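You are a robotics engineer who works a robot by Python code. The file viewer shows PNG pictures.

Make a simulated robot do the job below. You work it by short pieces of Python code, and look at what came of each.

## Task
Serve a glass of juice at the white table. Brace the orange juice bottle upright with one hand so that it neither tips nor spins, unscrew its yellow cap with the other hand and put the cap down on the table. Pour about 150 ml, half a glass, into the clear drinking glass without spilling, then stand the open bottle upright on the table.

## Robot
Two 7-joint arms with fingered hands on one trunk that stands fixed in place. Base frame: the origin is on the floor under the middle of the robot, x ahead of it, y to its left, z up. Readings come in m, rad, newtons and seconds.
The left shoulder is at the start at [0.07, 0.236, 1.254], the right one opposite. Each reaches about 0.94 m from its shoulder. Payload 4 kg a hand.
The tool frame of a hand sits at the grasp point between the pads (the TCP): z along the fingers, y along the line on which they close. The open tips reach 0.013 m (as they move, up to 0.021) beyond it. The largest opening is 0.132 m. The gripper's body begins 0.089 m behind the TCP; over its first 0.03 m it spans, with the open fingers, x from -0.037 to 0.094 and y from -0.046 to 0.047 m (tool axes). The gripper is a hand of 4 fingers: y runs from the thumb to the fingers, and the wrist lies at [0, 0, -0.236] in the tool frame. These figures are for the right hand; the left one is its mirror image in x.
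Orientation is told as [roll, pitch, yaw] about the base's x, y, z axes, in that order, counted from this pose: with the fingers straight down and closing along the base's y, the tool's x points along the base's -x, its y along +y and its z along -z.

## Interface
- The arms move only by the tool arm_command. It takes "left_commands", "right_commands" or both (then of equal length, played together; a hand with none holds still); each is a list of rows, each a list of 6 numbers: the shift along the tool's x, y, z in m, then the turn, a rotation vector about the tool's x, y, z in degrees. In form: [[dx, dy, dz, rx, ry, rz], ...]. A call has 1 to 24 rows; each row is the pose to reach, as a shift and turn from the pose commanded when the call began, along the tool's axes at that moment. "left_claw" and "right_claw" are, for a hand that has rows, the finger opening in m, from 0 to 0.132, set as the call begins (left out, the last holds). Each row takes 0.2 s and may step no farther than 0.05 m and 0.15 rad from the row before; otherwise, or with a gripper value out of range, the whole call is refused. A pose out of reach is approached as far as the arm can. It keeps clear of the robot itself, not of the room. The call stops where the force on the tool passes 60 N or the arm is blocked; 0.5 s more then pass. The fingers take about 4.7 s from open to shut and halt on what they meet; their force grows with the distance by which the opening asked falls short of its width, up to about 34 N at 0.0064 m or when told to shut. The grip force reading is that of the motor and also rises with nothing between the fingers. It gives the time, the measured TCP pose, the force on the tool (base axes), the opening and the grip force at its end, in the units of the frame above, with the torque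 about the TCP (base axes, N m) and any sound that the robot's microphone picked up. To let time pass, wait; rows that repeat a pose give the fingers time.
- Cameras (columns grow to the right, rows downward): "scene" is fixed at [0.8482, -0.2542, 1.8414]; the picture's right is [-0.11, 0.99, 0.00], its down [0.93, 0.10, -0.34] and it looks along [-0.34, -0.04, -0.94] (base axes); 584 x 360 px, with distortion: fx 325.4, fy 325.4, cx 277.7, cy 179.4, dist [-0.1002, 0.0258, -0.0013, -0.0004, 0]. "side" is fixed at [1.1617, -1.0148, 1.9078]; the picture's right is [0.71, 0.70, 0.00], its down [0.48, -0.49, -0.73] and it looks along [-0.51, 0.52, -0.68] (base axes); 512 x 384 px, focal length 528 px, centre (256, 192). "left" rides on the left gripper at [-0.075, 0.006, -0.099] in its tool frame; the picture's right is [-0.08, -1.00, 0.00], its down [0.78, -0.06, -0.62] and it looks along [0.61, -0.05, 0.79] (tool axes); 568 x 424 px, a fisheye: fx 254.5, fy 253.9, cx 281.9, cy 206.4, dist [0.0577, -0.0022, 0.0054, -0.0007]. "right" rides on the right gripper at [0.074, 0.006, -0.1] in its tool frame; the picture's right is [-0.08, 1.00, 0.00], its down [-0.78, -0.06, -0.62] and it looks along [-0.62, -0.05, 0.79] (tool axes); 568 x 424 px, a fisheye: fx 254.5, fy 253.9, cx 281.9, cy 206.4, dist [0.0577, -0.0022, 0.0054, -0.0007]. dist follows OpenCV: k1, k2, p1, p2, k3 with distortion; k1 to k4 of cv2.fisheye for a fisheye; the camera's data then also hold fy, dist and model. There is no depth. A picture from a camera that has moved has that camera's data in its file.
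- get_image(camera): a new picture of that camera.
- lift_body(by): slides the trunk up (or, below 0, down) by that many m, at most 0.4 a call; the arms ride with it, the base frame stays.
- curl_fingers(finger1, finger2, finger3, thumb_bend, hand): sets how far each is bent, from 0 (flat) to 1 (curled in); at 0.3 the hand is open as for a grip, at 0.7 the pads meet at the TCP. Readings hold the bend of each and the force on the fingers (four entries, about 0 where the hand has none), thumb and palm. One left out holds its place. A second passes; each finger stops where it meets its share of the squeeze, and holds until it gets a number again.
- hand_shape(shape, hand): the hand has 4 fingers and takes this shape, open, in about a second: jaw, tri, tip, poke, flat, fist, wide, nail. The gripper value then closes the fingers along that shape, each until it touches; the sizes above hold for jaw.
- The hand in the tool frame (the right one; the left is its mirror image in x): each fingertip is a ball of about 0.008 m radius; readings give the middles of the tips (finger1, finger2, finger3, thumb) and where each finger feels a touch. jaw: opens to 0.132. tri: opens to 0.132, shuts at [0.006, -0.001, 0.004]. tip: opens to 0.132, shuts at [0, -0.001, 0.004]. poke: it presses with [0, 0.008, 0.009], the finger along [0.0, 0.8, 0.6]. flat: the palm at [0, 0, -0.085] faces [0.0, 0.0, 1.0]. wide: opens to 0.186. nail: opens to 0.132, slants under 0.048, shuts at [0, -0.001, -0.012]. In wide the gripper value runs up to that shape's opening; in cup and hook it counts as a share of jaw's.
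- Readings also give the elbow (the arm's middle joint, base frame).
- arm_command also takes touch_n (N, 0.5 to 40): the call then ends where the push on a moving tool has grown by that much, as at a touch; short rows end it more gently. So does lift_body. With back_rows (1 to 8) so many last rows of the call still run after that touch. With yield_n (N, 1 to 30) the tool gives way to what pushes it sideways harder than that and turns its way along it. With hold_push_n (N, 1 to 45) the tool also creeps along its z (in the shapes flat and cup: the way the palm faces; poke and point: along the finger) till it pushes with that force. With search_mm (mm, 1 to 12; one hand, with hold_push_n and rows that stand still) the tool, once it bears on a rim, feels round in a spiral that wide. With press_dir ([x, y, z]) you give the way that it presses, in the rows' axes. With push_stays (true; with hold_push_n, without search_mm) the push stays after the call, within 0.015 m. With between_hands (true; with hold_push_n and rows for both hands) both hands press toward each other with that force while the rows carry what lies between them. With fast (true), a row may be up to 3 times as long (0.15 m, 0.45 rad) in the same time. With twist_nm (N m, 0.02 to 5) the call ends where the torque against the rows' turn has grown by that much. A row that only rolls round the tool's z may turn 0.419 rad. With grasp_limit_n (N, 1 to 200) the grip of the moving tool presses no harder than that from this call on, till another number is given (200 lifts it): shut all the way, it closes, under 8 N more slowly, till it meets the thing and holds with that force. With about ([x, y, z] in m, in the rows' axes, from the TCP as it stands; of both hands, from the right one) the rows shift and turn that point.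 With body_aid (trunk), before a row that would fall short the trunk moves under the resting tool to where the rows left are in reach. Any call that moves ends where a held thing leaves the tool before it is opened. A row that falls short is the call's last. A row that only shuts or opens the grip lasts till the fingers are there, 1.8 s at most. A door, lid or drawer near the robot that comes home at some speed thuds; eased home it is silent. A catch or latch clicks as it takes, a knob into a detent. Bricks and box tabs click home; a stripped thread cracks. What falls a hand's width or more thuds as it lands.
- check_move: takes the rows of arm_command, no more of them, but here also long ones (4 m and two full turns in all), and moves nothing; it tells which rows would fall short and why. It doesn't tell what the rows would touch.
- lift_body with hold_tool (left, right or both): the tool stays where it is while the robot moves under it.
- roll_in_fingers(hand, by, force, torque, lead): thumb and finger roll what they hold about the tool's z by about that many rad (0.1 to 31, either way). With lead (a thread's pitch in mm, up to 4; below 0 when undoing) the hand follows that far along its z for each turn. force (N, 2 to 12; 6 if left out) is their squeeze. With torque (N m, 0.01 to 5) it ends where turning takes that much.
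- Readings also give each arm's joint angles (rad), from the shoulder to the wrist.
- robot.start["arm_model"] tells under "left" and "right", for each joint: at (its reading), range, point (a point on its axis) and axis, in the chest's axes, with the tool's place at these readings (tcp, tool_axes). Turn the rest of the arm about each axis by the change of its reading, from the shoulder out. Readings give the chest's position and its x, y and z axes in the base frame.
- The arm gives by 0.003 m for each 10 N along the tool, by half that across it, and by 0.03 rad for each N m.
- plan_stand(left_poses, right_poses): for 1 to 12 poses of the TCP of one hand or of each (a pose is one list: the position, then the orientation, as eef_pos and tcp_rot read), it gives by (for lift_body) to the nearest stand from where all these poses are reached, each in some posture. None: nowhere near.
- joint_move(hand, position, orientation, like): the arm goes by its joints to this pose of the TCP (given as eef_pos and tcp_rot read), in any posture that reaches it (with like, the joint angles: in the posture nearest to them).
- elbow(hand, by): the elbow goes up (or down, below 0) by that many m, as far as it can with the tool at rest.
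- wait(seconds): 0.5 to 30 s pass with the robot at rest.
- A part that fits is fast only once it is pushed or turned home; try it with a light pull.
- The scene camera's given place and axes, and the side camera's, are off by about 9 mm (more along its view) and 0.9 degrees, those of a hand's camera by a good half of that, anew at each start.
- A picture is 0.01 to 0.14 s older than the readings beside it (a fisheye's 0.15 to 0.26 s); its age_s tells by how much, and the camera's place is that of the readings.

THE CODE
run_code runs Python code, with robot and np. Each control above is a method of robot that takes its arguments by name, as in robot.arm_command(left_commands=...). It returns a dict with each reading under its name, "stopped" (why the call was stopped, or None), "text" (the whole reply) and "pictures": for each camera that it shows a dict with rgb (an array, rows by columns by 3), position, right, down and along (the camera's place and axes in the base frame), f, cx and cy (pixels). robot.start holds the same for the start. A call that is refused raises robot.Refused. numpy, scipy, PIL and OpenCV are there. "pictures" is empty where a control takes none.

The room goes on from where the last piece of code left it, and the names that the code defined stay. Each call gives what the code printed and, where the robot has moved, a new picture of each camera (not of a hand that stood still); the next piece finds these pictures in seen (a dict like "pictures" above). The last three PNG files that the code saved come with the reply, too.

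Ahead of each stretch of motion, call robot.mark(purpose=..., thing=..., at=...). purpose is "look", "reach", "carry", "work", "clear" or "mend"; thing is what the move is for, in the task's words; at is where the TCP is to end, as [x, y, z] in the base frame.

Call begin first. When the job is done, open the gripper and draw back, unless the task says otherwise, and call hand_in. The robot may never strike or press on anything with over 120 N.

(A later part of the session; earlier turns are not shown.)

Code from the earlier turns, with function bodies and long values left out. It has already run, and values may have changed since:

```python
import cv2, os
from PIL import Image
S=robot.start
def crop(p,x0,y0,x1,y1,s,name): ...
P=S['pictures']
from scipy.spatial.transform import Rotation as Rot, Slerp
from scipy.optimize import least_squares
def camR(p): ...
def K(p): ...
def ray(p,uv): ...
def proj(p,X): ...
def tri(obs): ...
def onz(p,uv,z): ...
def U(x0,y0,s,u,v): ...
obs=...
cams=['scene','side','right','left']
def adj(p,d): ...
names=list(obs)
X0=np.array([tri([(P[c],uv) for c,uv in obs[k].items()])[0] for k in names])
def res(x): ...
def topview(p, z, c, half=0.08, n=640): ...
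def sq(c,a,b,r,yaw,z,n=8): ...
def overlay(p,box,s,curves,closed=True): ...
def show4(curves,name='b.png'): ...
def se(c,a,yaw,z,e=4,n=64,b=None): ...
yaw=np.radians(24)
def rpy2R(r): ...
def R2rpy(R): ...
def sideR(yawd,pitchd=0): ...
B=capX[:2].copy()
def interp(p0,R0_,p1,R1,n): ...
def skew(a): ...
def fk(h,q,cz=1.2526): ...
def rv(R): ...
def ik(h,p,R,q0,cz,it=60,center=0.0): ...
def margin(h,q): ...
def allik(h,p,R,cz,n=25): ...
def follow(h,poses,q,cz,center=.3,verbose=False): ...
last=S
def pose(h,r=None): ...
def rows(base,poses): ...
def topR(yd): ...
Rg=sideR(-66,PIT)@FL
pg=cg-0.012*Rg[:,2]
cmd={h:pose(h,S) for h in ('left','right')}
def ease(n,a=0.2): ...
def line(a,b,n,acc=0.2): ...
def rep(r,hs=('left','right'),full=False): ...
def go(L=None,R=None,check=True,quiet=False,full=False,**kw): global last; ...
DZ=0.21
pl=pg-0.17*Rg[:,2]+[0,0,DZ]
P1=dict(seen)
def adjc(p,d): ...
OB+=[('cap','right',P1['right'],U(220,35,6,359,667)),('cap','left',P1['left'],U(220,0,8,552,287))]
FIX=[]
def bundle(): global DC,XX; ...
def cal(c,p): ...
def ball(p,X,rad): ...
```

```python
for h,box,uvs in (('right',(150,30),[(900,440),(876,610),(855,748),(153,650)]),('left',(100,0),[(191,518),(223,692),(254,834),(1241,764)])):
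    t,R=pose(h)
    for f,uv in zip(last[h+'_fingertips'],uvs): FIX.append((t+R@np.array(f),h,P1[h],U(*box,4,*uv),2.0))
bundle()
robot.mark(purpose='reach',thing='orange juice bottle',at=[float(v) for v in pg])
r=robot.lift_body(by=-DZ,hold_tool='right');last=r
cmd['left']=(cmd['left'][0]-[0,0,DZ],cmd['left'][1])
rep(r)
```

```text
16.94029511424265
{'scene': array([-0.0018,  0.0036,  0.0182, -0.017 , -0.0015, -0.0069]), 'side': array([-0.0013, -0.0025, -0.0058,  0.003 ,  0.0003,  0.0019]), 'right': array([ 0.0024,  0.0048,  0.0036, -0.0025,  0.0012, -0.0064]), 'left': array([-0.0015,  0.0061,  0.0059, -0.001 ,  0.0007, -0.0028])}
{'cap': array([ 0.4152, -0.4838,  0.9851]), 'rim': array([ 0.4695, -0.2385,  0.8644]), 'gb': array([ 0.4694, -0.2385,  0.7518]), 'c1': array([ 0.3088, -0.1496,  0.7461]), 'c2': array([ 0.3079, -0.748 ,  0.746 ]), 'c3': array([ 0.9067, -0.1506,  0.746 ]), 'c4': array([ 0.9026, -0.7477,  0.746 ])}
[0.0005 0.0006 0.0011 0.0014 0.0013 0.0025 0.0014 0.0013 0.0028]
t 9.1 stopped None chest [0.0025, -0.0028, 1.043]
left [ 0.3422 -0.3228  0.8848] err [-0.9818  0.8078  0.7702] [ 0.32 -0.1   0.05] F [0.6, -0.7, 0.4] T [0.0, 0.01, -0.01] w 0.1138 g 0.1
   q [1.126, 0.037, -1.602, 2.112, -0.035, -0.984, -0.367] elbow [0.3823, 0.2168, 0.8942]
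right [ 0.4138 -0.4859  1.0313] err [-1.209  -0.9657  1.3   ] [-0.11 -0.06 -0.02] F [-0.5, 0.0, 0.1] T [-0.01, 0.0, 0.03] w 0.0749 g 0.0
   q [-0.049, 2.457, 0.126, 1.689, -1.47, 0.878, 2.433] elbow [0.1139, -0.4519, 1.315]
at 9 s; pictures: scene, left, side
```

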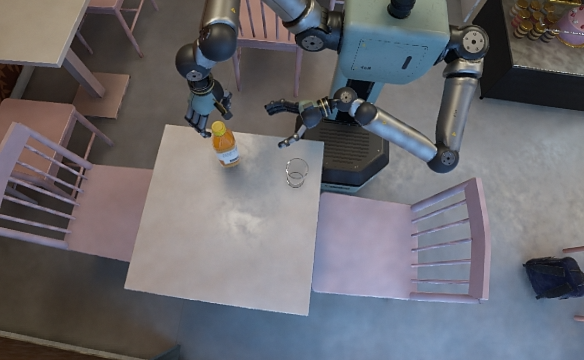

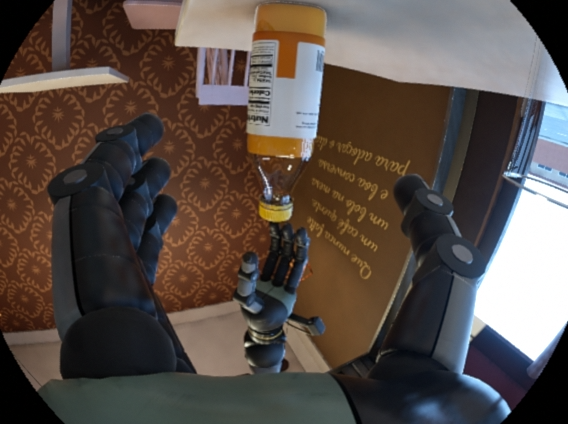

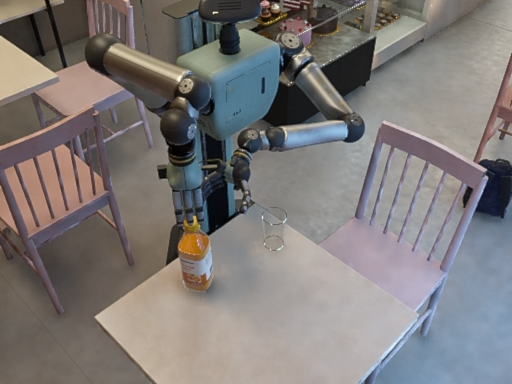

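```python
P2=dict(seen);r2=last
B=XX['cap'][:2].copy();G=XX['rim'].copy()
def vview(p,c,u,z0,z1,half,res=4000,grid=True):
    a=np.arange(-half,half,1/res);z=np.arange(z1,z0,-1/res)
    aa,zz=np.meshgrid(a,z)
    pts=np.stack([c[0]+aa*u[0],c[1]+aa*u[1],zz],-1).reshape(-1,3)
    uv=proj(p,pts).reshape(*aa.shape,2).astype(np.float32)
    im=cv2.remap(p['rgb'],uv[...,0],uv[...,1],cv2.INTER_CUBIC)
    if grid:
        for zi in np.arange(np.ceil(z0*100),z1*100):
            y=int(round((z1-zi/100)*res));cv2.line(im,(0,y),(25,y),(0,255,0),1);cv2.putText(im,'%d'%zi,(27,y+4),0,.4,(0,255,0),1)
            for ai in np.arange(-np.floor(half*100),half*100): cv2.circle(im,(int(round((ai/100+half)*res)),y),1,(0,255,0) if ai else (255,0,0),-1)
    return im
p=cal('left',P2['left']);u=np.array([np.cos(yaw),np.sin(yaw)]);n=np.array([-u[1],u[0]])
print(p['position'])
Image.fromarray(np.hstack([vview(p,B,u,0.73,1.0,.07),vview(p,B+n*0.036,u,0.73,1.0,.07)])).save('a.png')
crop(P2['left'],220,0,350,240,5,'b.png')
```

```text
[ 0.2908 -0.2229  0.8457]
at 9 s; pictures: a.png, b.png
```

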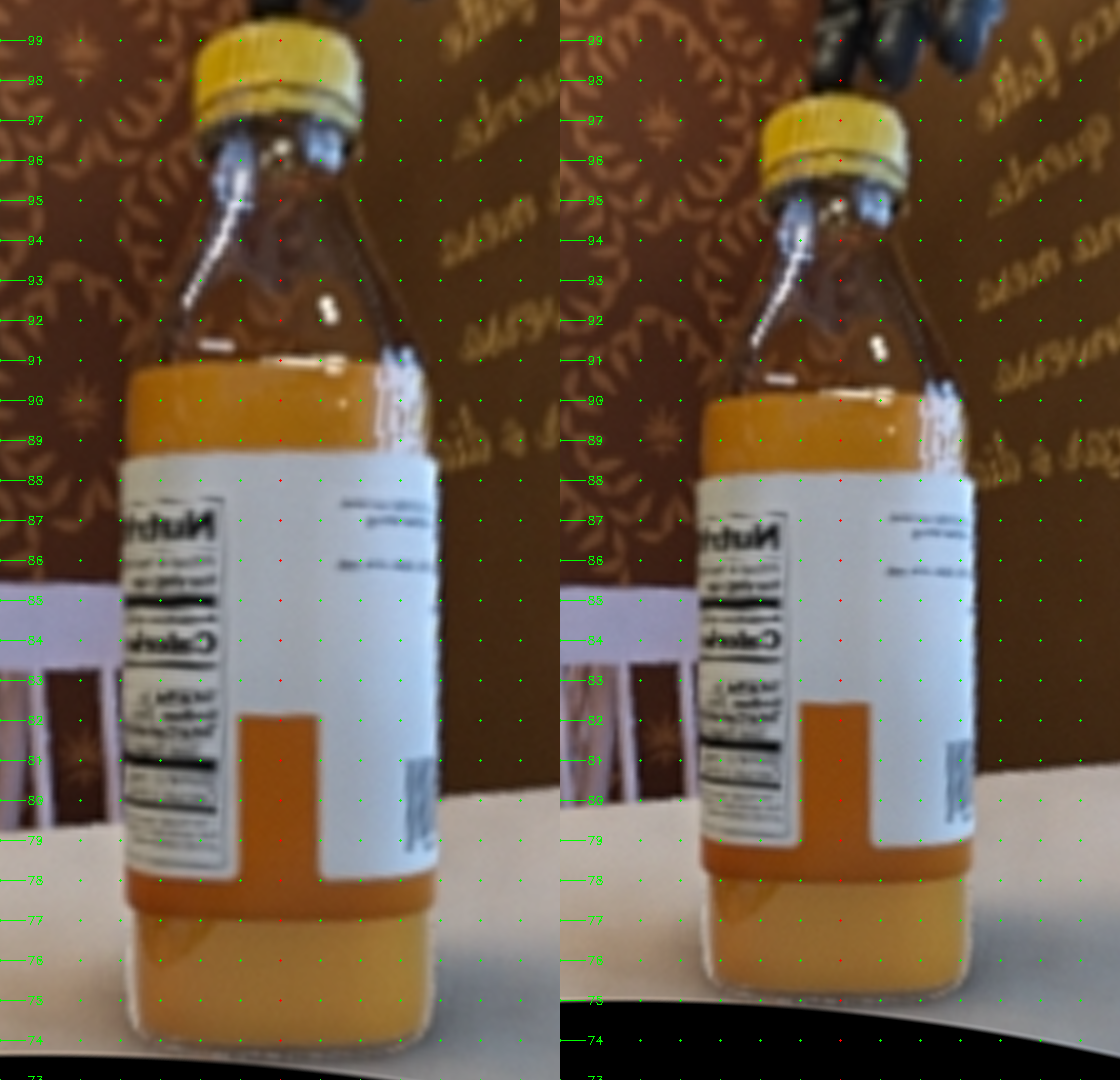

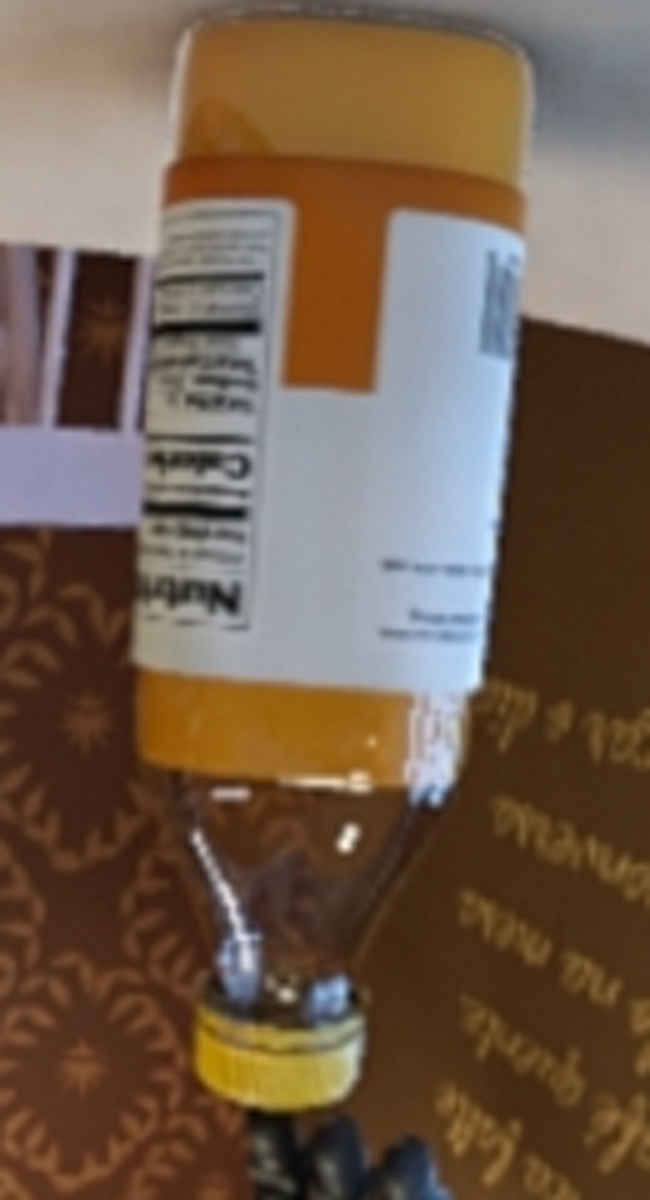

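```python
ZT=0.749
cg=np.r_[B,0.84];pg=cg-0.003*Rg[:,2]
robot.mark(purpose='reach',thing='orange juice bottle',at=[float(v) for v in pg])
r=go(L=line(cmd['left'],(pg,Rg),9,.3),left_claw=0.098,full=True)
if r and not r['stopped'] and np.linalg.norm(pose('left')[0]-pg)<0.004:
    r=go(L=[cmd['left']],left_claw=0.0,full=True)
    print(r['text'])
```

```text
t 11.2 stopped None chest [0.0023, -0.0037, 1.0426]
left [ 0.4129 -0.4797  0.8412] err [-1.14    1.4101  0.4742] [ 0.23 -0.19 -0.13] F [0.8, -0.9, 0.3] T [-0.02, 0.0, 0.0] w 0.0974 g 0.1
   q [1.112, -0.34, -1.614, 1.407, -0.016, -0.654, -0.382] elbow [0.3545, 0.0899, 0.9028]
   ff [0.0, 0.0, 0.1, 0.0, 0.0, 0.1] tips [[-0.0229, 0.0568, 0.0051], [0.0, 0.0565, 0.0042], [0.0224, 0.0576, 0.0046], [-0.0004, -0.0595, 0.0041]] bend [0.4, 0.4, 0.4, 0.41]
right [ 0.4146 -0.4858  1.0315] err [-0.409  -0.8657  1.5   ] [-0.11 -0.06 -0.02] F [-0.8, 0.3, 0.8] T [0.0, -0.01, 0.0] w 0.0749 g 0.0
   q [-0.049, 2.461, 0.127, 1.689, -1.47, 0.88, 2.433] elbow [0.1157, -0.4514, 1.314]
   ff [0.1, 0.0, 0.0, 0.0, 0.0, 0.0] tips [[0.0228, 0.0444, 0.0043], [-0.0003, 0.0452, 0.005], [-0.0229, 0.0454, 0.005], [-0.0003, -0.0465, 0.0041]] bend [0.48, 0.48, 0.48, 0.47]
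{"left joints allow a turn about the tool's z of": [3.142, -0.175]}
t 13.4 stopped None chest [0.0022, -0.0039, 1.0427]
left [ 0.4126 -0.4801  0.8413] err [-1.44    1.0101  0.5742] [ 0.26 -0.1  -0.18] F [-1.3, -1.3, -0.1] T [0.0, 0.02, -0.07] w 0.0666 g 34.0
   q [1.112, -0.342, -1.613, 1.405, -0.017, -0.653, -0.38] elbow [0.3522, 0.0907, 0.902]
   ff [11.3, 11.3, 11.5, 0.0, 33.1, 0.0] tips [[-0.0232, 0.0396, 0.0052], [-0.0002, 0.0399, 0.0048], [0.0221, 0.0398, 0.0052], [0.0, -0.0441, 0.0037]] bend [0.5, 0.5, 0.51, 0.49]
right [ 0.4145 -0.486   1.0314] err [-0.509  -1.0657  1.4   ] [-0.11 -0.06 -0.02] F [0.7, 0.0, 0.4] T [0.02, -0.03, 0.03] w 0.0749 g 0.0
   q [-0.049, 2.461, 0.127, 1.689, -1.47, 0.88, 2.433] elbow [0.1155, -0.4528, 1.3146]
   ff [0.1, 0.1, 0.0, 0.1, 0.0, 0.1] tips [[0.0228, 0.0444, 0.0043], [-0.0003, 0.0452, 0.005], [-0.0229, 0.0454, 0.005], [-0.0003, -0.0465, 0.0041]] bend [0.48, 0.48, 0.48, 0.47]
{'left_mean force': [-0.36, -0.53, -0.19], 'left_touch': [[-0.0231, 0.0346, 0.0051], [-0.0005, 0.0357, 0.005], [0.0231, 0.0355, 0.005], [0.0, -0.0386, 0.0034]], 'right_mean force': [-0.11, 0.12, 0.19], "left joints allow a turn about the tool's z of": [3.142, -0.175]}
t: 13.4
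left_eef_pos: [0.4126, -0.4801, 0.8413]
left_tcp_rot: [-0.014, 1.323, 1.973]
left_ft_force: [-1.3, -1.3, -0.1]
left_mean force: [-0.36, -0.53, -0.19]
left_ft_torque: [0.0, 0.02, -0.07]
left_grip_width: 0.0666
left_gripper_force: 34.0
left_shape: jaw
left_bend: [0.5, 0.5, 0.51, 0.49]
left_finger forces: [11.3, 11.3, 11.5, 0.0, 33.1, 0.0]
left_fingertips: [[-0.0232, 0.0396, 0.0052], [-0.0002, 0.0399, 0.0048], [0.0221, 0.0398, 0.0052], [0.0, -0.0441, 0.0037]]
left_touch: [[-0.0231, 0.0346, 0.0051], [-0.0005, 0.0357, 0.005], [0.0231, 0.0355, 0.005], [0.0, -0.0386, 0.0034]]
left_joint angles: [1.112, -0.342, -1.613, 1.405, -0.017, -0.653, -0.38]
left_elbow: [0.3522, 0.0907, 0.902]
right_eef_pos: [0.4145, -0.486, 1.0314]
right_tcp_rot: [0.002, -0.001, -2.182]
right_ft_force: [0.7, 0.0, 0.4]
right_mean force: [-0.11, 0.12, 0.19]
right_ft_torque: [0.02, -0.03, 0.03]
right_grip_width: 0.0749
right_gripper_force: 0.0
right_shape: jaw
right_bend: [0.48, 0.48, 0.48, 0.47]
right_finger forces: [0.1, 0.1, 0.0, 0.1, 0.0, 0.1]
right_fingertips: [[0.0228, 0.0444, 0.0043], [-0.0003, 0.0452, 0.005], [-0.0229, 0.0454, 0.005], [-0.0003, -0.0465, 0.0041]]
right_joint angles: [-0.049, 2.461, 0.127, 1.689, -1.47, 0.88, 2.433]
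right_elbow: [0.1155, -0.4528, 1.3146]
left joints allow a turn about the tool's z of: [3.142, -0.175]
trunk travel left (down, up): [-0.523, 0.417]
chest position: [0.0022, -0.0039, 1.0427]
chest axes: [[1.0, 0.0, -0.0026], [0.0, 1.0, 0.0028], [0.0026, -0.0028, 1.0]]
at 13 s; pictures: scene, left, side
```

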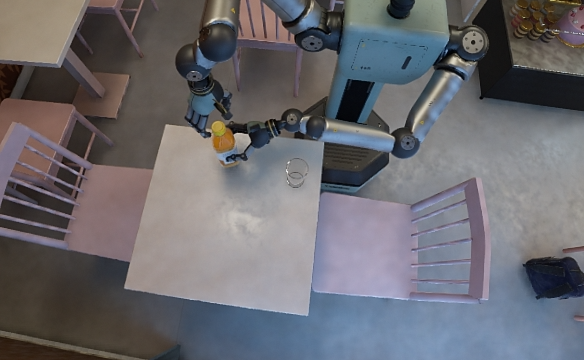

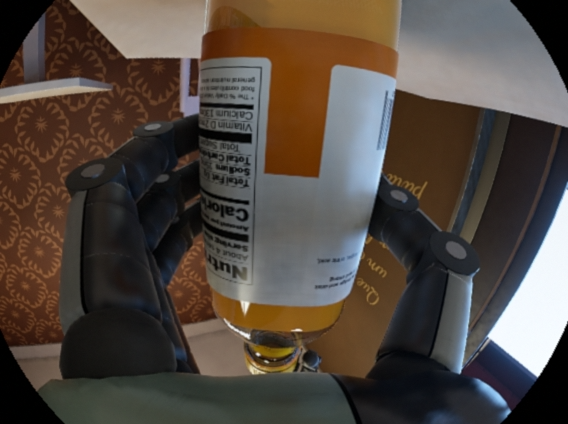

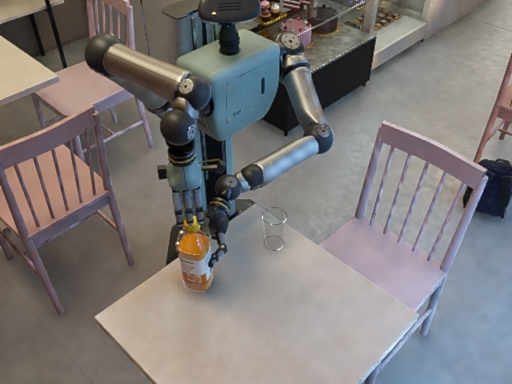

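```python
P3=dict(seen);r3=last
gi=robot.get_image(camera='right');pr=gi['pictures']['right']
def capcirc(c,rr=.0195): return [se(c,rr,0,c[2],2),se(c,.0205,0,c[2]-.016,2)]
Image.fromarray(np.hstack([overlay(cal('right',q),(230,40,335,185),6,capcirc(XX['cap'])) for q in (P1['right'],pr)])).save('a.png')
```

```text
at 13 s; pictures: a.png
```

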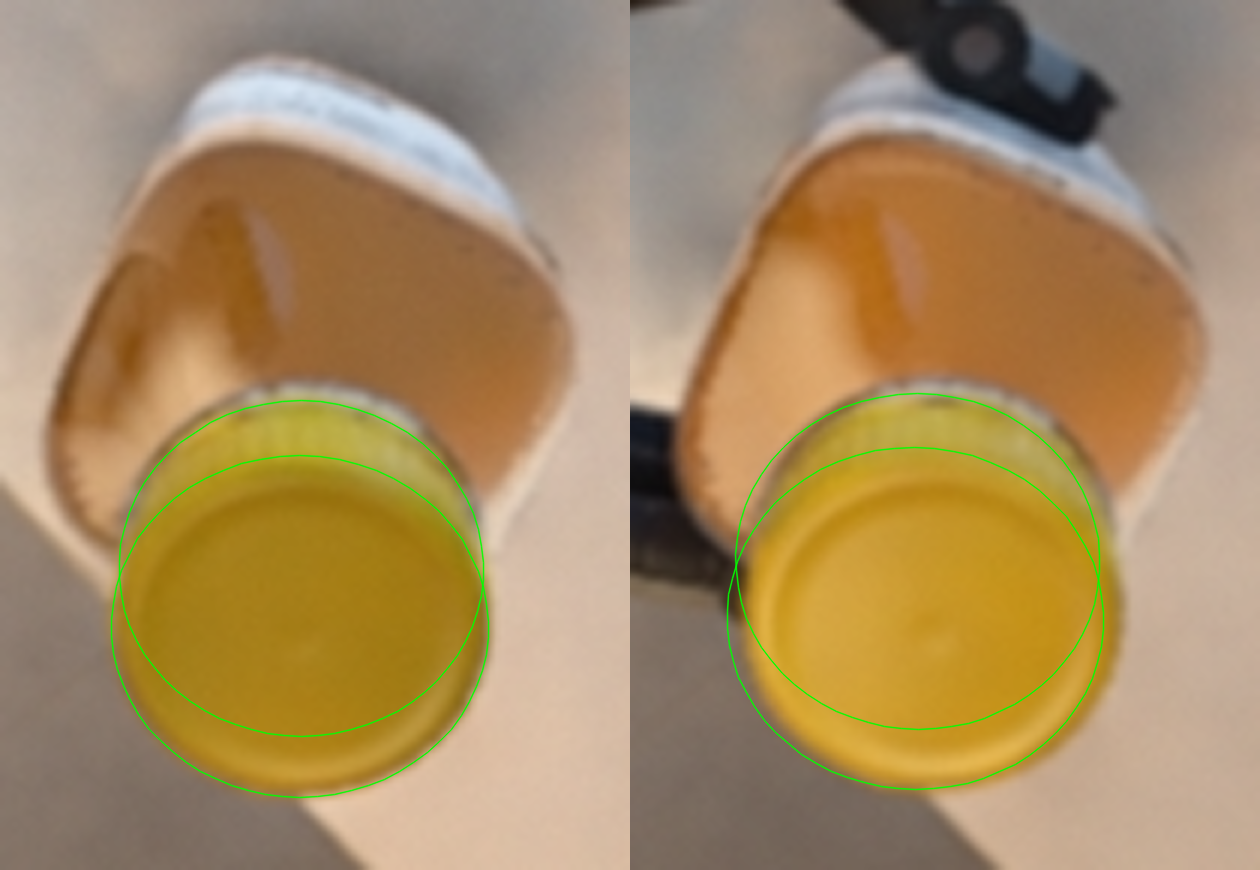

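```python
pc=cmd['right'][0]+[0.0018,0.0016,-0.0485]
Y0=-140
robot.mark(purpose='reach',thing='yellow cap',at=[float(v) for v in pc])
r=go(R=line(cmd['right'],(pc,topR(Y0)),5,.3),right_claw=0.058,full=True)
```

```text
t 14.9 stopped None chest [0.0021, -0.0027, 1.0434]
left [ 0.4127 -0.4801  0.8413] err [-1.34    1.0101  0.5742] [ 0.25 -0.09 -0.  ] F [-0.4, -2.8, 0.1] T [0.02, 0.02, 0.0] w 0.0666 g 34.2
   q [1.112, -0.34, -1.614, 1.405, -0.016, -0.653, -0.38] elbow [0.353, 0.0901, 0.9004]
   ff [11.5, 11.5, 11.6, 0.1, 33.1, 0.0] tips [[-0.0232, 0.0396, 0.0052], [-0.0002, 0.0399, 0.0048], [0.0221, 0.0398, 0.0052], [0.0, -0.0441, 0.0037]] bend [0.5, 0.5, 0.51, 0.49]
right [ 0.4151 -0.4841  0.9829] err [-1.709  -0.7657  1.4   ] [0.25 0.06 0.03] F [-1.1, -0.3, 0.4] T [0.04, -0.02, 0.04] w 0.0569 g 0.1
   q [-0.044, 2.416, 0.065, 1.806, -1.312, 0.812, 2.838] elbow [0.1144, -0.4651, 1.302]
   ff [0.1, 0.0, 0.0, 0.1, 0.1, 0.0] tips [[0.0224, 0.0362, 0.0053], [-0.0003, 0.0358, 0.0056], [-0.0227, 0.0363, 0.005], [0.0001, -0.0375, 0.0037]] bend [0.53, 0.53, 0.53, 0.53]
{'left_touch': [[-0.0228, 0.0351, 0.0049], [-0.0008, 0.0358, 0.0047], [0.0233, 0.0349, 0.0046], [0.0002, -0.0385, 0.0043]], "right joints allow a turn about the tool's z of": [0.175, -5.934]}
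at 15 s; pictures: scene, right, side
```

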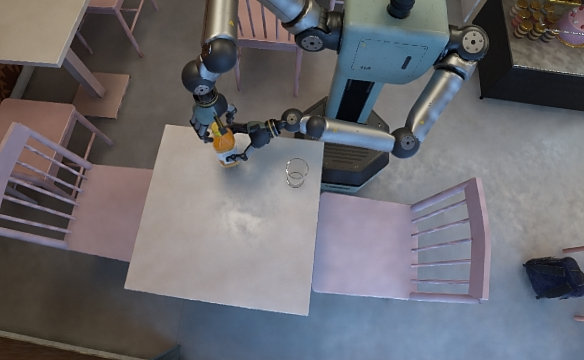

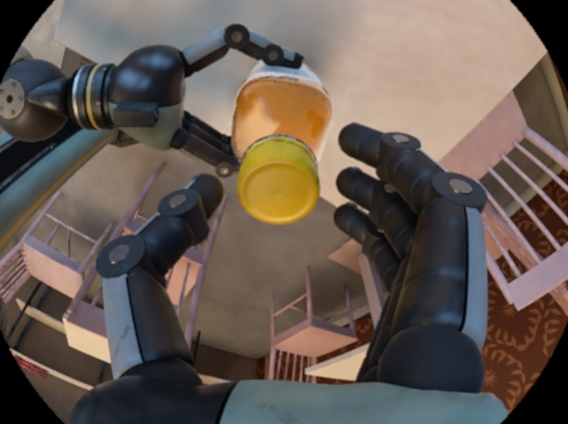

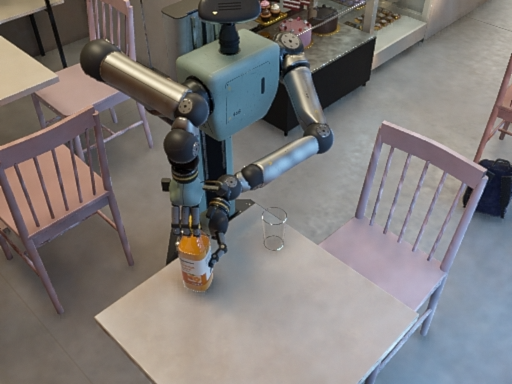

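```python
P4=dict(seen);r4=last
p=cal('right',P4['right']);t,R=pose('right')
cs=[ball(p,t+R@np.array(f),.008 if i<3 else .0095) for i,f in enumerate(last['right_fingertips'])]+capcirc(np.r_[t[:2],.9855])
Image.fromarray(overlay(p,(170,100,400,260),5,cs)).save('a.png')
```

```text
at 15 s; pictures: a.png
```

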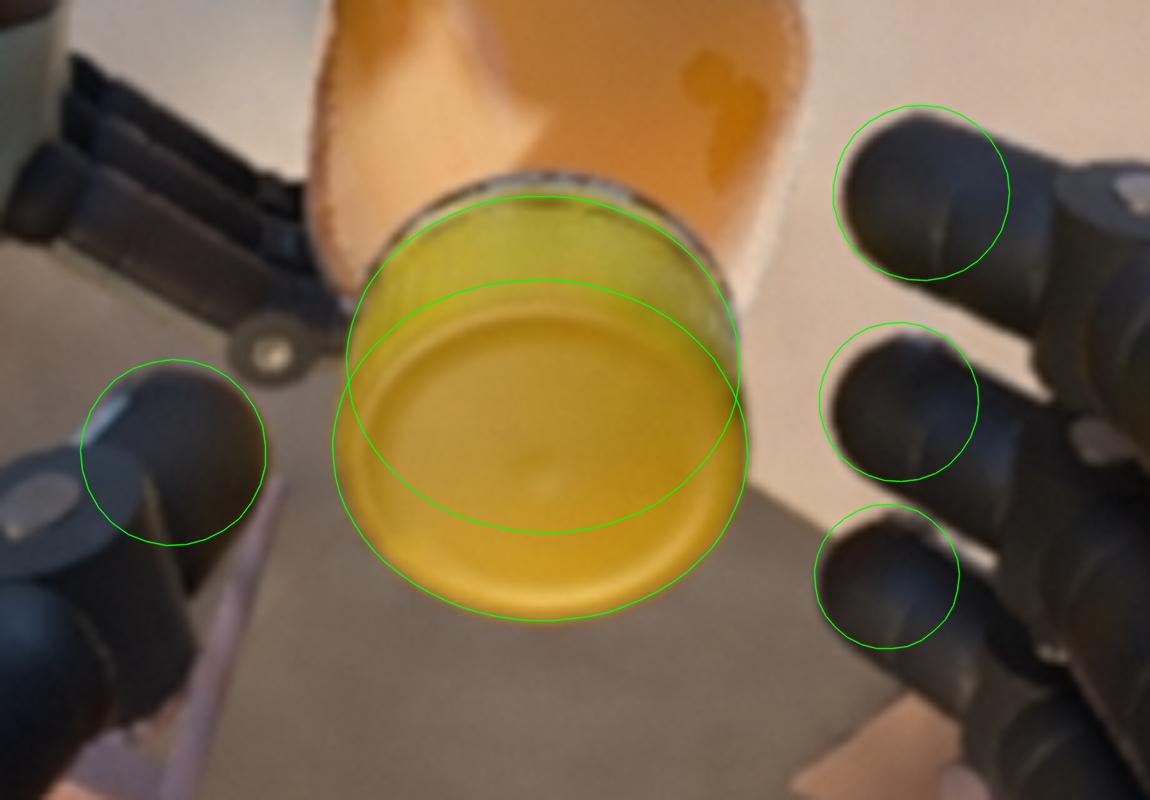

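```python
r=go(R=[cmd['right']],right_claw=0.0,full=True)
```

```text
t 18.1 stopped None chest [0.0019, -0.0025, 1.0434]
left [ 0.4128 -0.4801  0.8413] err [-1.24    1.0101  0.5742] [ 0.25 -0.07 -0.12] F [-1.8, -0.1, 0.7] T [0.02, -0.01, -0.05] w 0.0665 g 33.8
   q [1.112, -0.342, -1.614, 1.405, -0.016, -0.653, -0.38] elbow [0.353, 0.0901, 0.9004]
   ff [11.6, 11.5, 11.7, 0.0, 33.0, 0.1] tips [[-0.0232, 0.0396, 0.0052], [-0.0005, 0.0413, 0.0054], [0.0221, 0.0398, 0.0052], [0.0, -0.0441, 0.0037]] bend [0.5, 0.5, 0.51, 0.49]
right [ 0.4161 -0.4835  0.9821] err [-0.709  -0.1657  0.6   ] [ 0.12 -0.05  0.2 ] F [0.5, -0.3, 0.8] T [-0.06, -0.13, 0.06] w 0.025 g 33.6
   q [-0.042, 2.412, 0.065, 1.808, -1.311, 0.808, 2.838] elbow [0.113, -0.4646, 1.3035]
   ff [13.6, 10.3, 9.0, 0.1, 32.7, 0.1] tips [[0.0234, 0.0101, 0.0066], [-0.0003, 0.0256, 0.0043], [-0.0226, 0.0082, 0.0046], [0.0003, -0.0275, 0.0034]] bend [0.69, 0.6, 0.7, 0.59]
{'left_mean force': [-1.04, -1.59, 0.3], 'left_touch': [[-0.0226, 0.035, 0.0048], [0.0005, 0.0345, 0.0049], [0.0231, 0.035, 0.005], [-0.0001, -0.0378, 0.0036]], 'right_mean force': [0.25, -0.25, 0.58], 'right_touch': [[0.0196, 0.0084, 0.0053], [-0.0004, 0.02, 0.0051], [-0.0181, 0.006, 0.0046], [0.0007, -0.0208, 0.0034]], "right joints allow a turn about the tool's z of": [0.175, -5.934]}
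at 18 s; pictures: scene, right, side
```

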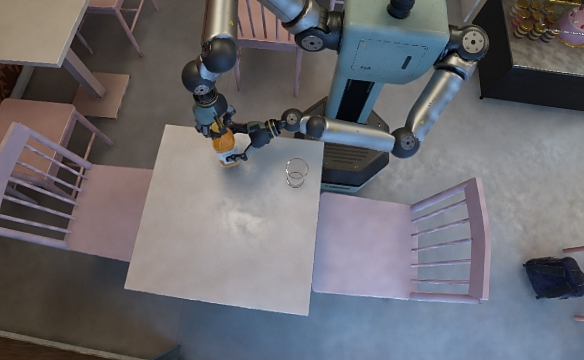

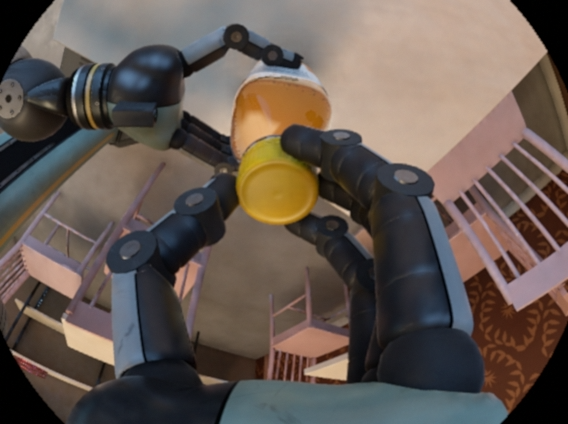

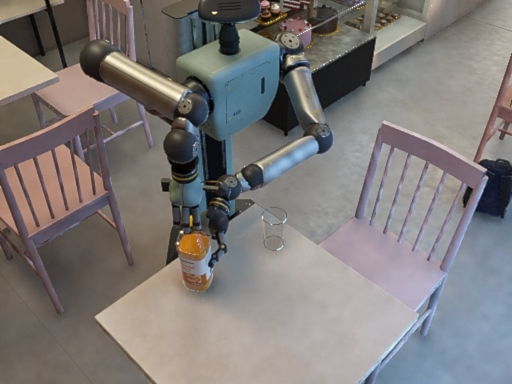

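```python
robot.mark(purpose='work',thing='yellow cap',at=[float(v) for v in pc])
PITCH=0.003
def turnposes(p0,y0,dy,n,acc=.25,pitch=None):
    pitch=PITCH if pitch is None else pitch
    return [(p0+[0,0,pitch*dy*t/360],topR(y0+dy*t)) for t in ease(n,acc)]
r=go(R=turnposes(cmd['right'][0],Y0,45,9,.35),full=True)
pl_=robot.get_image(camera='left')['pictures']['left']
Image.fromarray(np.hstack([P3['left']['rgb'],pl_['rgb']])).save('a.png')
```

```text
t 20.2 stopped None chest [0.0021, -0.0025, 1.0434]
left [ 0.4129 -0.4801  0.8413] err [-1.14    1.0101  0.5742] [ 0.28 -0.15 -0.01] F [-2.3, -1.2, 0.1] T [-0.01, -0.07, 0.05] w 0.0661 g 34.2
   q [1.112, -0.342, -1.616, 1.405, -0.012, -0.656, -0.382] elbow [0.3521, 0.0888, 0.9035]
   ff [12.1, 12.7, 12.5, 0.0, 34.8, 0.0] tips [[-0.0232, 0.0396, 0.0052], [-0.0005, 0.0413, 0.0054], [0.0221, 0.0398, 0.0052], [0.0, -0.0441, 0.0037]] bend [0.5, 0.5, 0.51, 0.5]
right [ 0.4161 -0.4832  0.9825] err [-0.709   0.1343  0.625 ] [ 0.13 -0.47  0.12] F [2.6, 0.4, 0.4] T [0.03, -0.13, -0.05] w 0.0244 g 33.8
   q [-0.024, 2.452, 0.012, 1.824, -1.237, 0.833, 2.082] elbow [0.1088, -0.4582, 1.3119]
   ff [14.2, 11.2, 12.7, 0.0, 32.1, 0.1] tips [[0.0234, 0.0101, 0.0066], [-0.0003, 0.0256, 0.0043], [-0.0234, 0.0073, 0.0047], [0.0003, -0.0275, 0.0034]] bend [0.69, 0.6, 0.7, 0.59]
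{'left_touch': [[-0.0233, 0.0354, 0.0044], [-0.0006, 0.0355, 0.0054], [0.0233, 0.0351, 0.0051], [0.0001, -0.0379, 0.003]], 'right_touch': [[0.0186, 0.0071, 0.0069], [-0.0008, 0.0187, 0.0057], [-0.018, 0.005, 0.0045], [0.0005, -0.0208, 0.0031]], "right joints allow a turn about the tool's z of": [0.873, -5.061]}
at 20 s; pictures: scene, right, side, a.png
```

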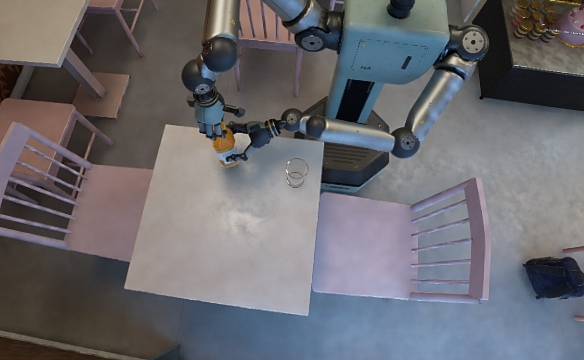

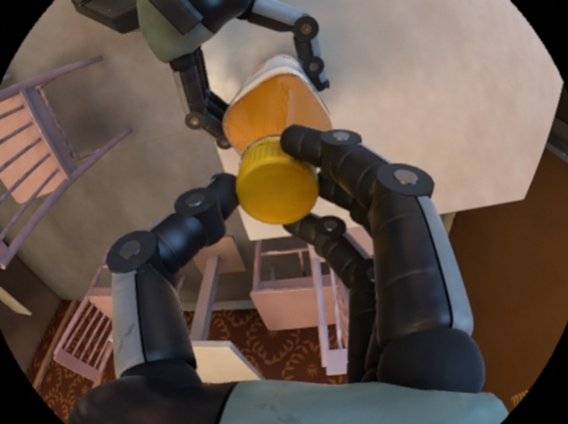

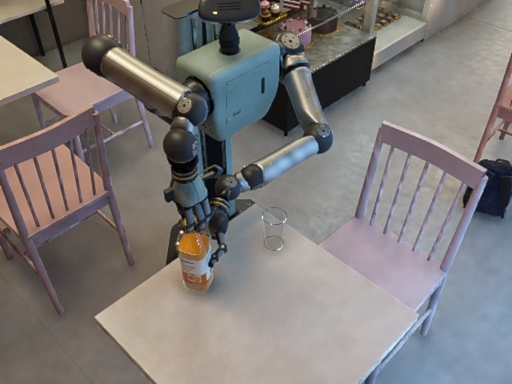

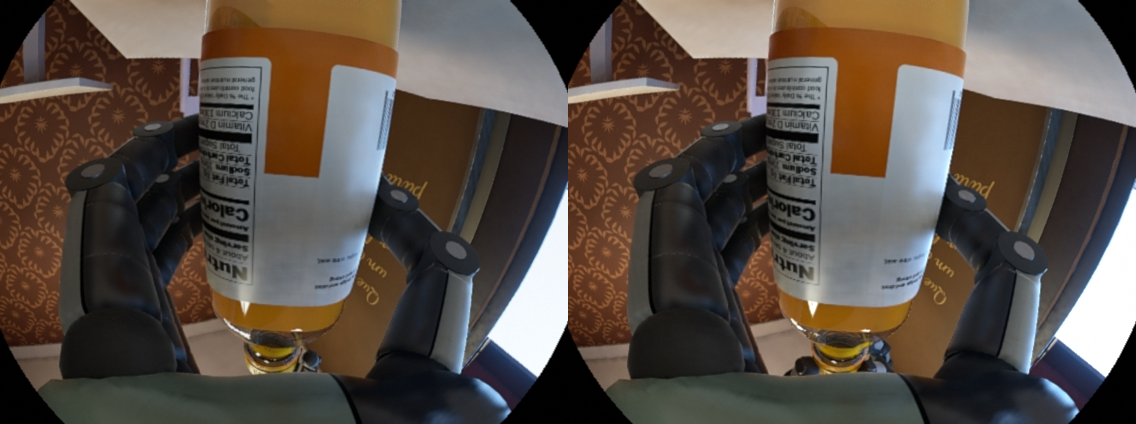

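```python
Y=Y0+45
r=go(R=turnposes(cmd['right'][0],Y,275,20,.15),full=True)
if r and not r['stopped']: Y+=275
```

```text
NOT MOVED: right hand would fall short: row 13, 14, 15, 16, 17, 18, 19, 20 (row 13: joint 5, 7 at its end (1 is at the shoulder); short by 0.001 m and 2.025 rad; another posture of the arm reaches the last pose; with body_aid the robot looks for a place from which the rows are in reach)
right fingertips at the last pose, as now bent (base frame): [[0.439, -0.493, 0.98], [0.416, -0.508, 0.981], [0.393, -0.49, 0.981], [0.416, -0.456, 0.983]]
at 20 s; pictures: scene, side
```

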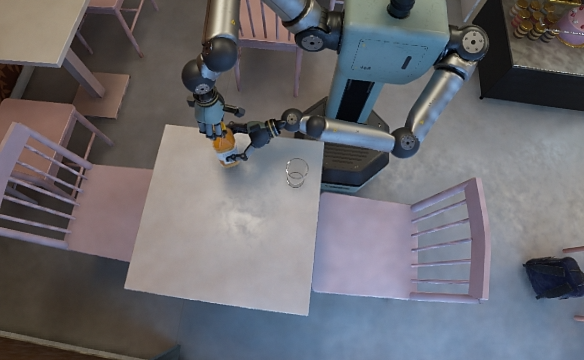

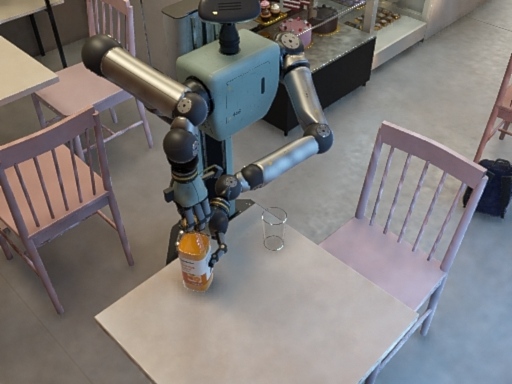

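```python
def rows(base,poses):
    p0,Rb=base;out=[];prev=np.zeros(3)
    for p,R in poses:
        v=Rot.from_matrix(Rb.T@R).as_rotvec();n=np.linalg.norm(v)
        if n>1e-6:
            v2=v*(n-2*np.pi)/n
            if np.linalg.norm(v2-prev)<np.linalg.norm(v-prev): v=v2
        prev=v
        out.append([round(float(x),6) for x in np.r_[Rb.T@(p-p0),np.degrees(v)]])
    return out
r=go(R=turnposes(cmd['right'][0],Y,275,20,.15),full=True)
if r and not r['stopped']: Y+=275
```

```text
t 24.7 stopped None chest [0.0021, -0.0035, 1.0441]
left [ 0.4134 -0.4798  0.8413] err [-0.64    1.3101  0.5742] [ 0.26 -0.1   0.17] F [0.2, -0.1, 0.3] T [-0.04, 0.01, 0.02] w 0.0662 g 34.3
   q [1.11, -0.34, -1.616, 1.403, -0.012, -0.653, -0.382] elbow [0.3511, 0.0888, 0.9049]
   ff [11.7, 12.1, 11.5, 0.0, 35.5, 0.0] tips [[-0.0232, 0.0396, 0.0052], [-0.0005, 0.0413, 0.0054], [0.0221, 0.0398, 0.0052], [0.0, -0.0441, 0.0037]] bend [0.5, 0.5, 0.51, 0.49]
right [ 0.4156 -0.4823  0.9866] err [-1.209   1.0343  2.4333] [-0.06  0.06  0.21] F [0.8, -1.0, 1.7] T [-0.02, -0.03, -0.02] w 0.0244 g 25.4
   q [-0.031, 2.484, -0.007, 1.822, -1.211, 0.855, -2.717] elbow [0.1103, -0.4483, 1.3181]
   ff [12.6, 8.6, 9.1, 0.0, 25.0, 0.0] tips [[0.0234, 0.0101, 0.0066], [0.0007, 0.0241, 0.0032], [-0.0229, 0.0083, 0.0052], [0.0003, -0.0275, 0.0034]] bend [0.69, 0.6, 0.7, 0.59]
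{'left_touch': [[-0.0225, 0.0355, 0.0046], [-0.0004, 0.0359, 0.0053], [0.0231, 0.0341, 0.0043], [0.0, -0.0375, 0.0025]], 'right_touch': [[0.0183, 0.0077, 0.0058], [-0.0014, 0.0192, 0.004], [-0.0171, 0.0063, 0.0052], [0.0011, -0.0202, 0.0032]], "right joints allow a turn about the tool's z of": [5.76, -0.349]}
at 25 s; pictures: scene, right, side
```

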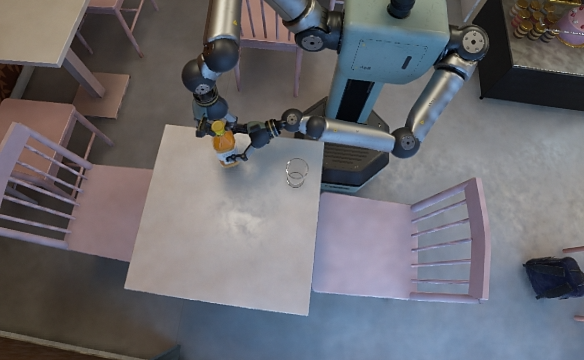

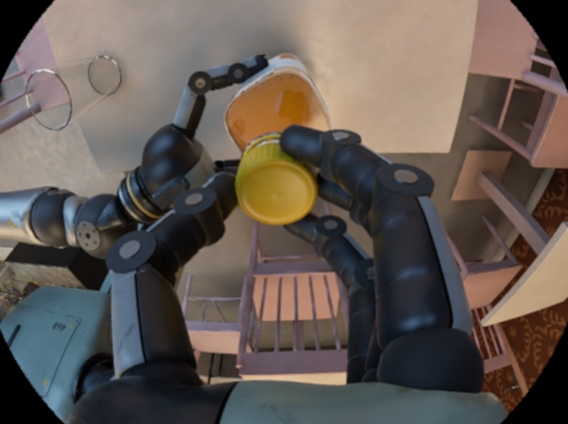

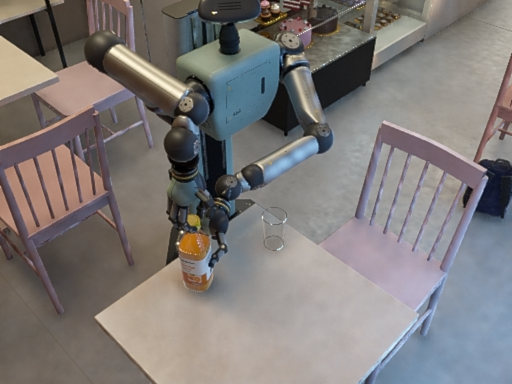

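```python
P5=dict(seen);r5=last
p0=cmd['right'][0].copy()
robot.mark(purpose='work',thing='yellow cap',at=[float(v) for v in p0+[0,0,.004]])
r=go(R=[(p0+[0,0,z],topR(Y)) for z in (.001,.002,.003,.004)],touch_n=5,full=True)
```

```text
t 25.9 stopped None chest [0.0022, -0.0026, 1.0438]
left [ 0.414  -0.4807  0.8422] err [-0.04    0.4101  1.4742] [ 0.2  -0.11 -0.  ] F [-0.3, -0.8, 0.8] T [0.01, 0.05, 0.02] w 0.0662 g 34.1
   q [1.112, -0.342, -1.614, 1.403, -0.014, -0.653, -0.38] elbow [0.3511, 0.0888, 0.9049]
   ff [11.7, 12.1, 11.7, 0.0, 35.3, 0.0] tips [[-0.0232, 0.0396, 0.0052], [-0.0005, 0.0413, 0.0054], [0.0221, 0.0398, 0.0052], [0.0, -0.0441, 0.0037]] bend [0.5, 0.5, 0.51, 0.49]
right [ 0.4159 -0.4825  0.9893] err [-0.909   0.8343  1.1333] [-0.06  0.06  0.09] F [0.8, -0.5, -0.3] T [0.0, 0.0, 0.02] w 0.0249 g 23.0
   q [-0.031, 2.477, 0.009, 1.81, -1.239, 0.857, -2.731] elbow [0.1093, -0.4516, 1.318]
   ff [12.7, 7.8, 7.8, 0.0, 23.9, 0.0] tips [[0.0234, 0.0101, 0.0066], [-0.0007, 0.0253, 0.0043], [-0.0229, 0.0083, 0.0052], [0.0003, -0.0275, 0.0034]] bend [0.69, 0.6, 0.7, 0.59]
{'left_touch': [[-0.0228, 0.0353, 0.0045], [0.0, 0.0345, 0.0053], [0.0226, 0.0347, 0.0048], [0.0002, -0.0382, 0.0026]], 'right_touch': [[0.0193, 0.0078, 0.0063], [-0.0019, 0.0183, 0.0041], [-0.0172, 0.0061, 0.0049], [0.0012, -0.0206, 0.0033]], "right joints allow a turn about the tool's z of": [5.76, -0.349]}
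at 26 s; pictures: scene, right, side
```

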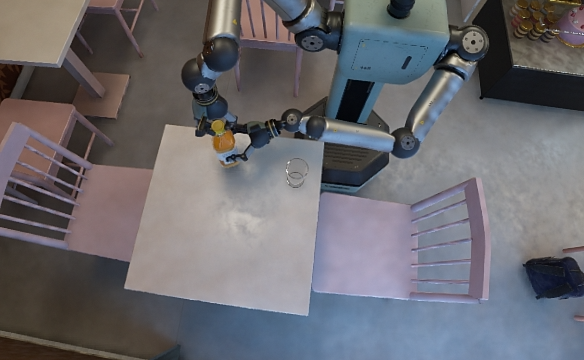

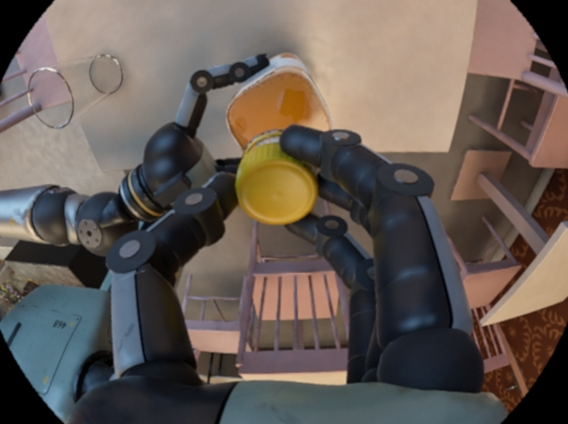

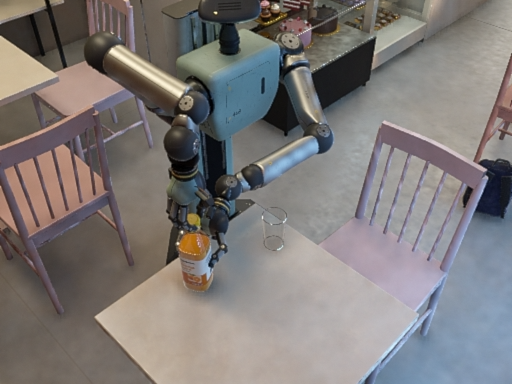

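```python
p0=cmd['right'][0].copy()
robot.mark(purpose='work',thing='yellow cap',at=[float(v) for v in p0+[0,0,.026]])
r=go(R=[(p0+[0,0,z],topR(Y)) for z in (.002,.004,.007,.011,.016,.021,.026)],touch_n=5,full=True)
crop(robot.get_image(camera='side')['pictures']['side'],150,180,250,300,8,'a.png')
```

```text
t 27.7 stopped None chest [0.0021, -0.0024, 1.0438]
left [ 0.414  -0.4807  0.8422] err [-0.04    0.4101  1.4742] [ 0.19 -0.08 -0.11] F [0.4, -0.4, 0.4] T [-0.01, 0.04, -0.01] w 0.0662 g 34.4
   q [1.112, -0.342, -1.614, 1.403, -0.016, -0.653, -0.38] elbow [0.351, 0.0897, 0.9014]
   ff [11.8, 12.0, 11.5, 0.0, 35.3, 0.0] tips [[-0.0232, 0.0396, 0.0052], [-0.0005, 0.0413, 0.0054], [0.0221, 0.0398, 0.0052], [0.0, -0.0441, 0.0037]] bend [0.5, 0.5, 0.51, 0.49]
right [ 0.4165 -0.4826  1.0162] err [-0.309   0.7343  2.0333] [-0.06  0.06  0.09] F [0.9, -0.1, 0.3] T [0.01, 0.0, 0.02] w 0.0249 g 24.0
   q [-0.031, 2.532, 0.005, 1.758, -1.265, 0.925, -2.784] elbow [0.1097, -0.4322, 1.3275]
   ff [12.4, 7.8, 8.0, 0.0, 24.3, 0.1] tips [[0.0234, 0.0101, 0.0066], [-0.0007, 0.0253, 0.0043], [-0.0229, 0.0083, 0.0052], [0.0003, -0.0275, 0.0034]] bend [0.69, 0.6, 0.7, 0.59]
{'left_touch': [[-0.0236, 0.0358, 0.0058], [-0.0003, 0.0347, 0.005], [0.0232, 0.0348, 0.0056], [0.0005, -0.0387, 0.0024]], 'right_touch': [[0.0191, 0.0074, 0.0061], [-0.0005, 0.0187, 0.0042], [-0.0185, 0.0069, 0.0048], [0.0012, -0.0206, 0.0033]], "right joints allow a turn about the tool's z of": [5.76, -0.175]}
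at 28 s; pictures: scene, right, side, a.png
```

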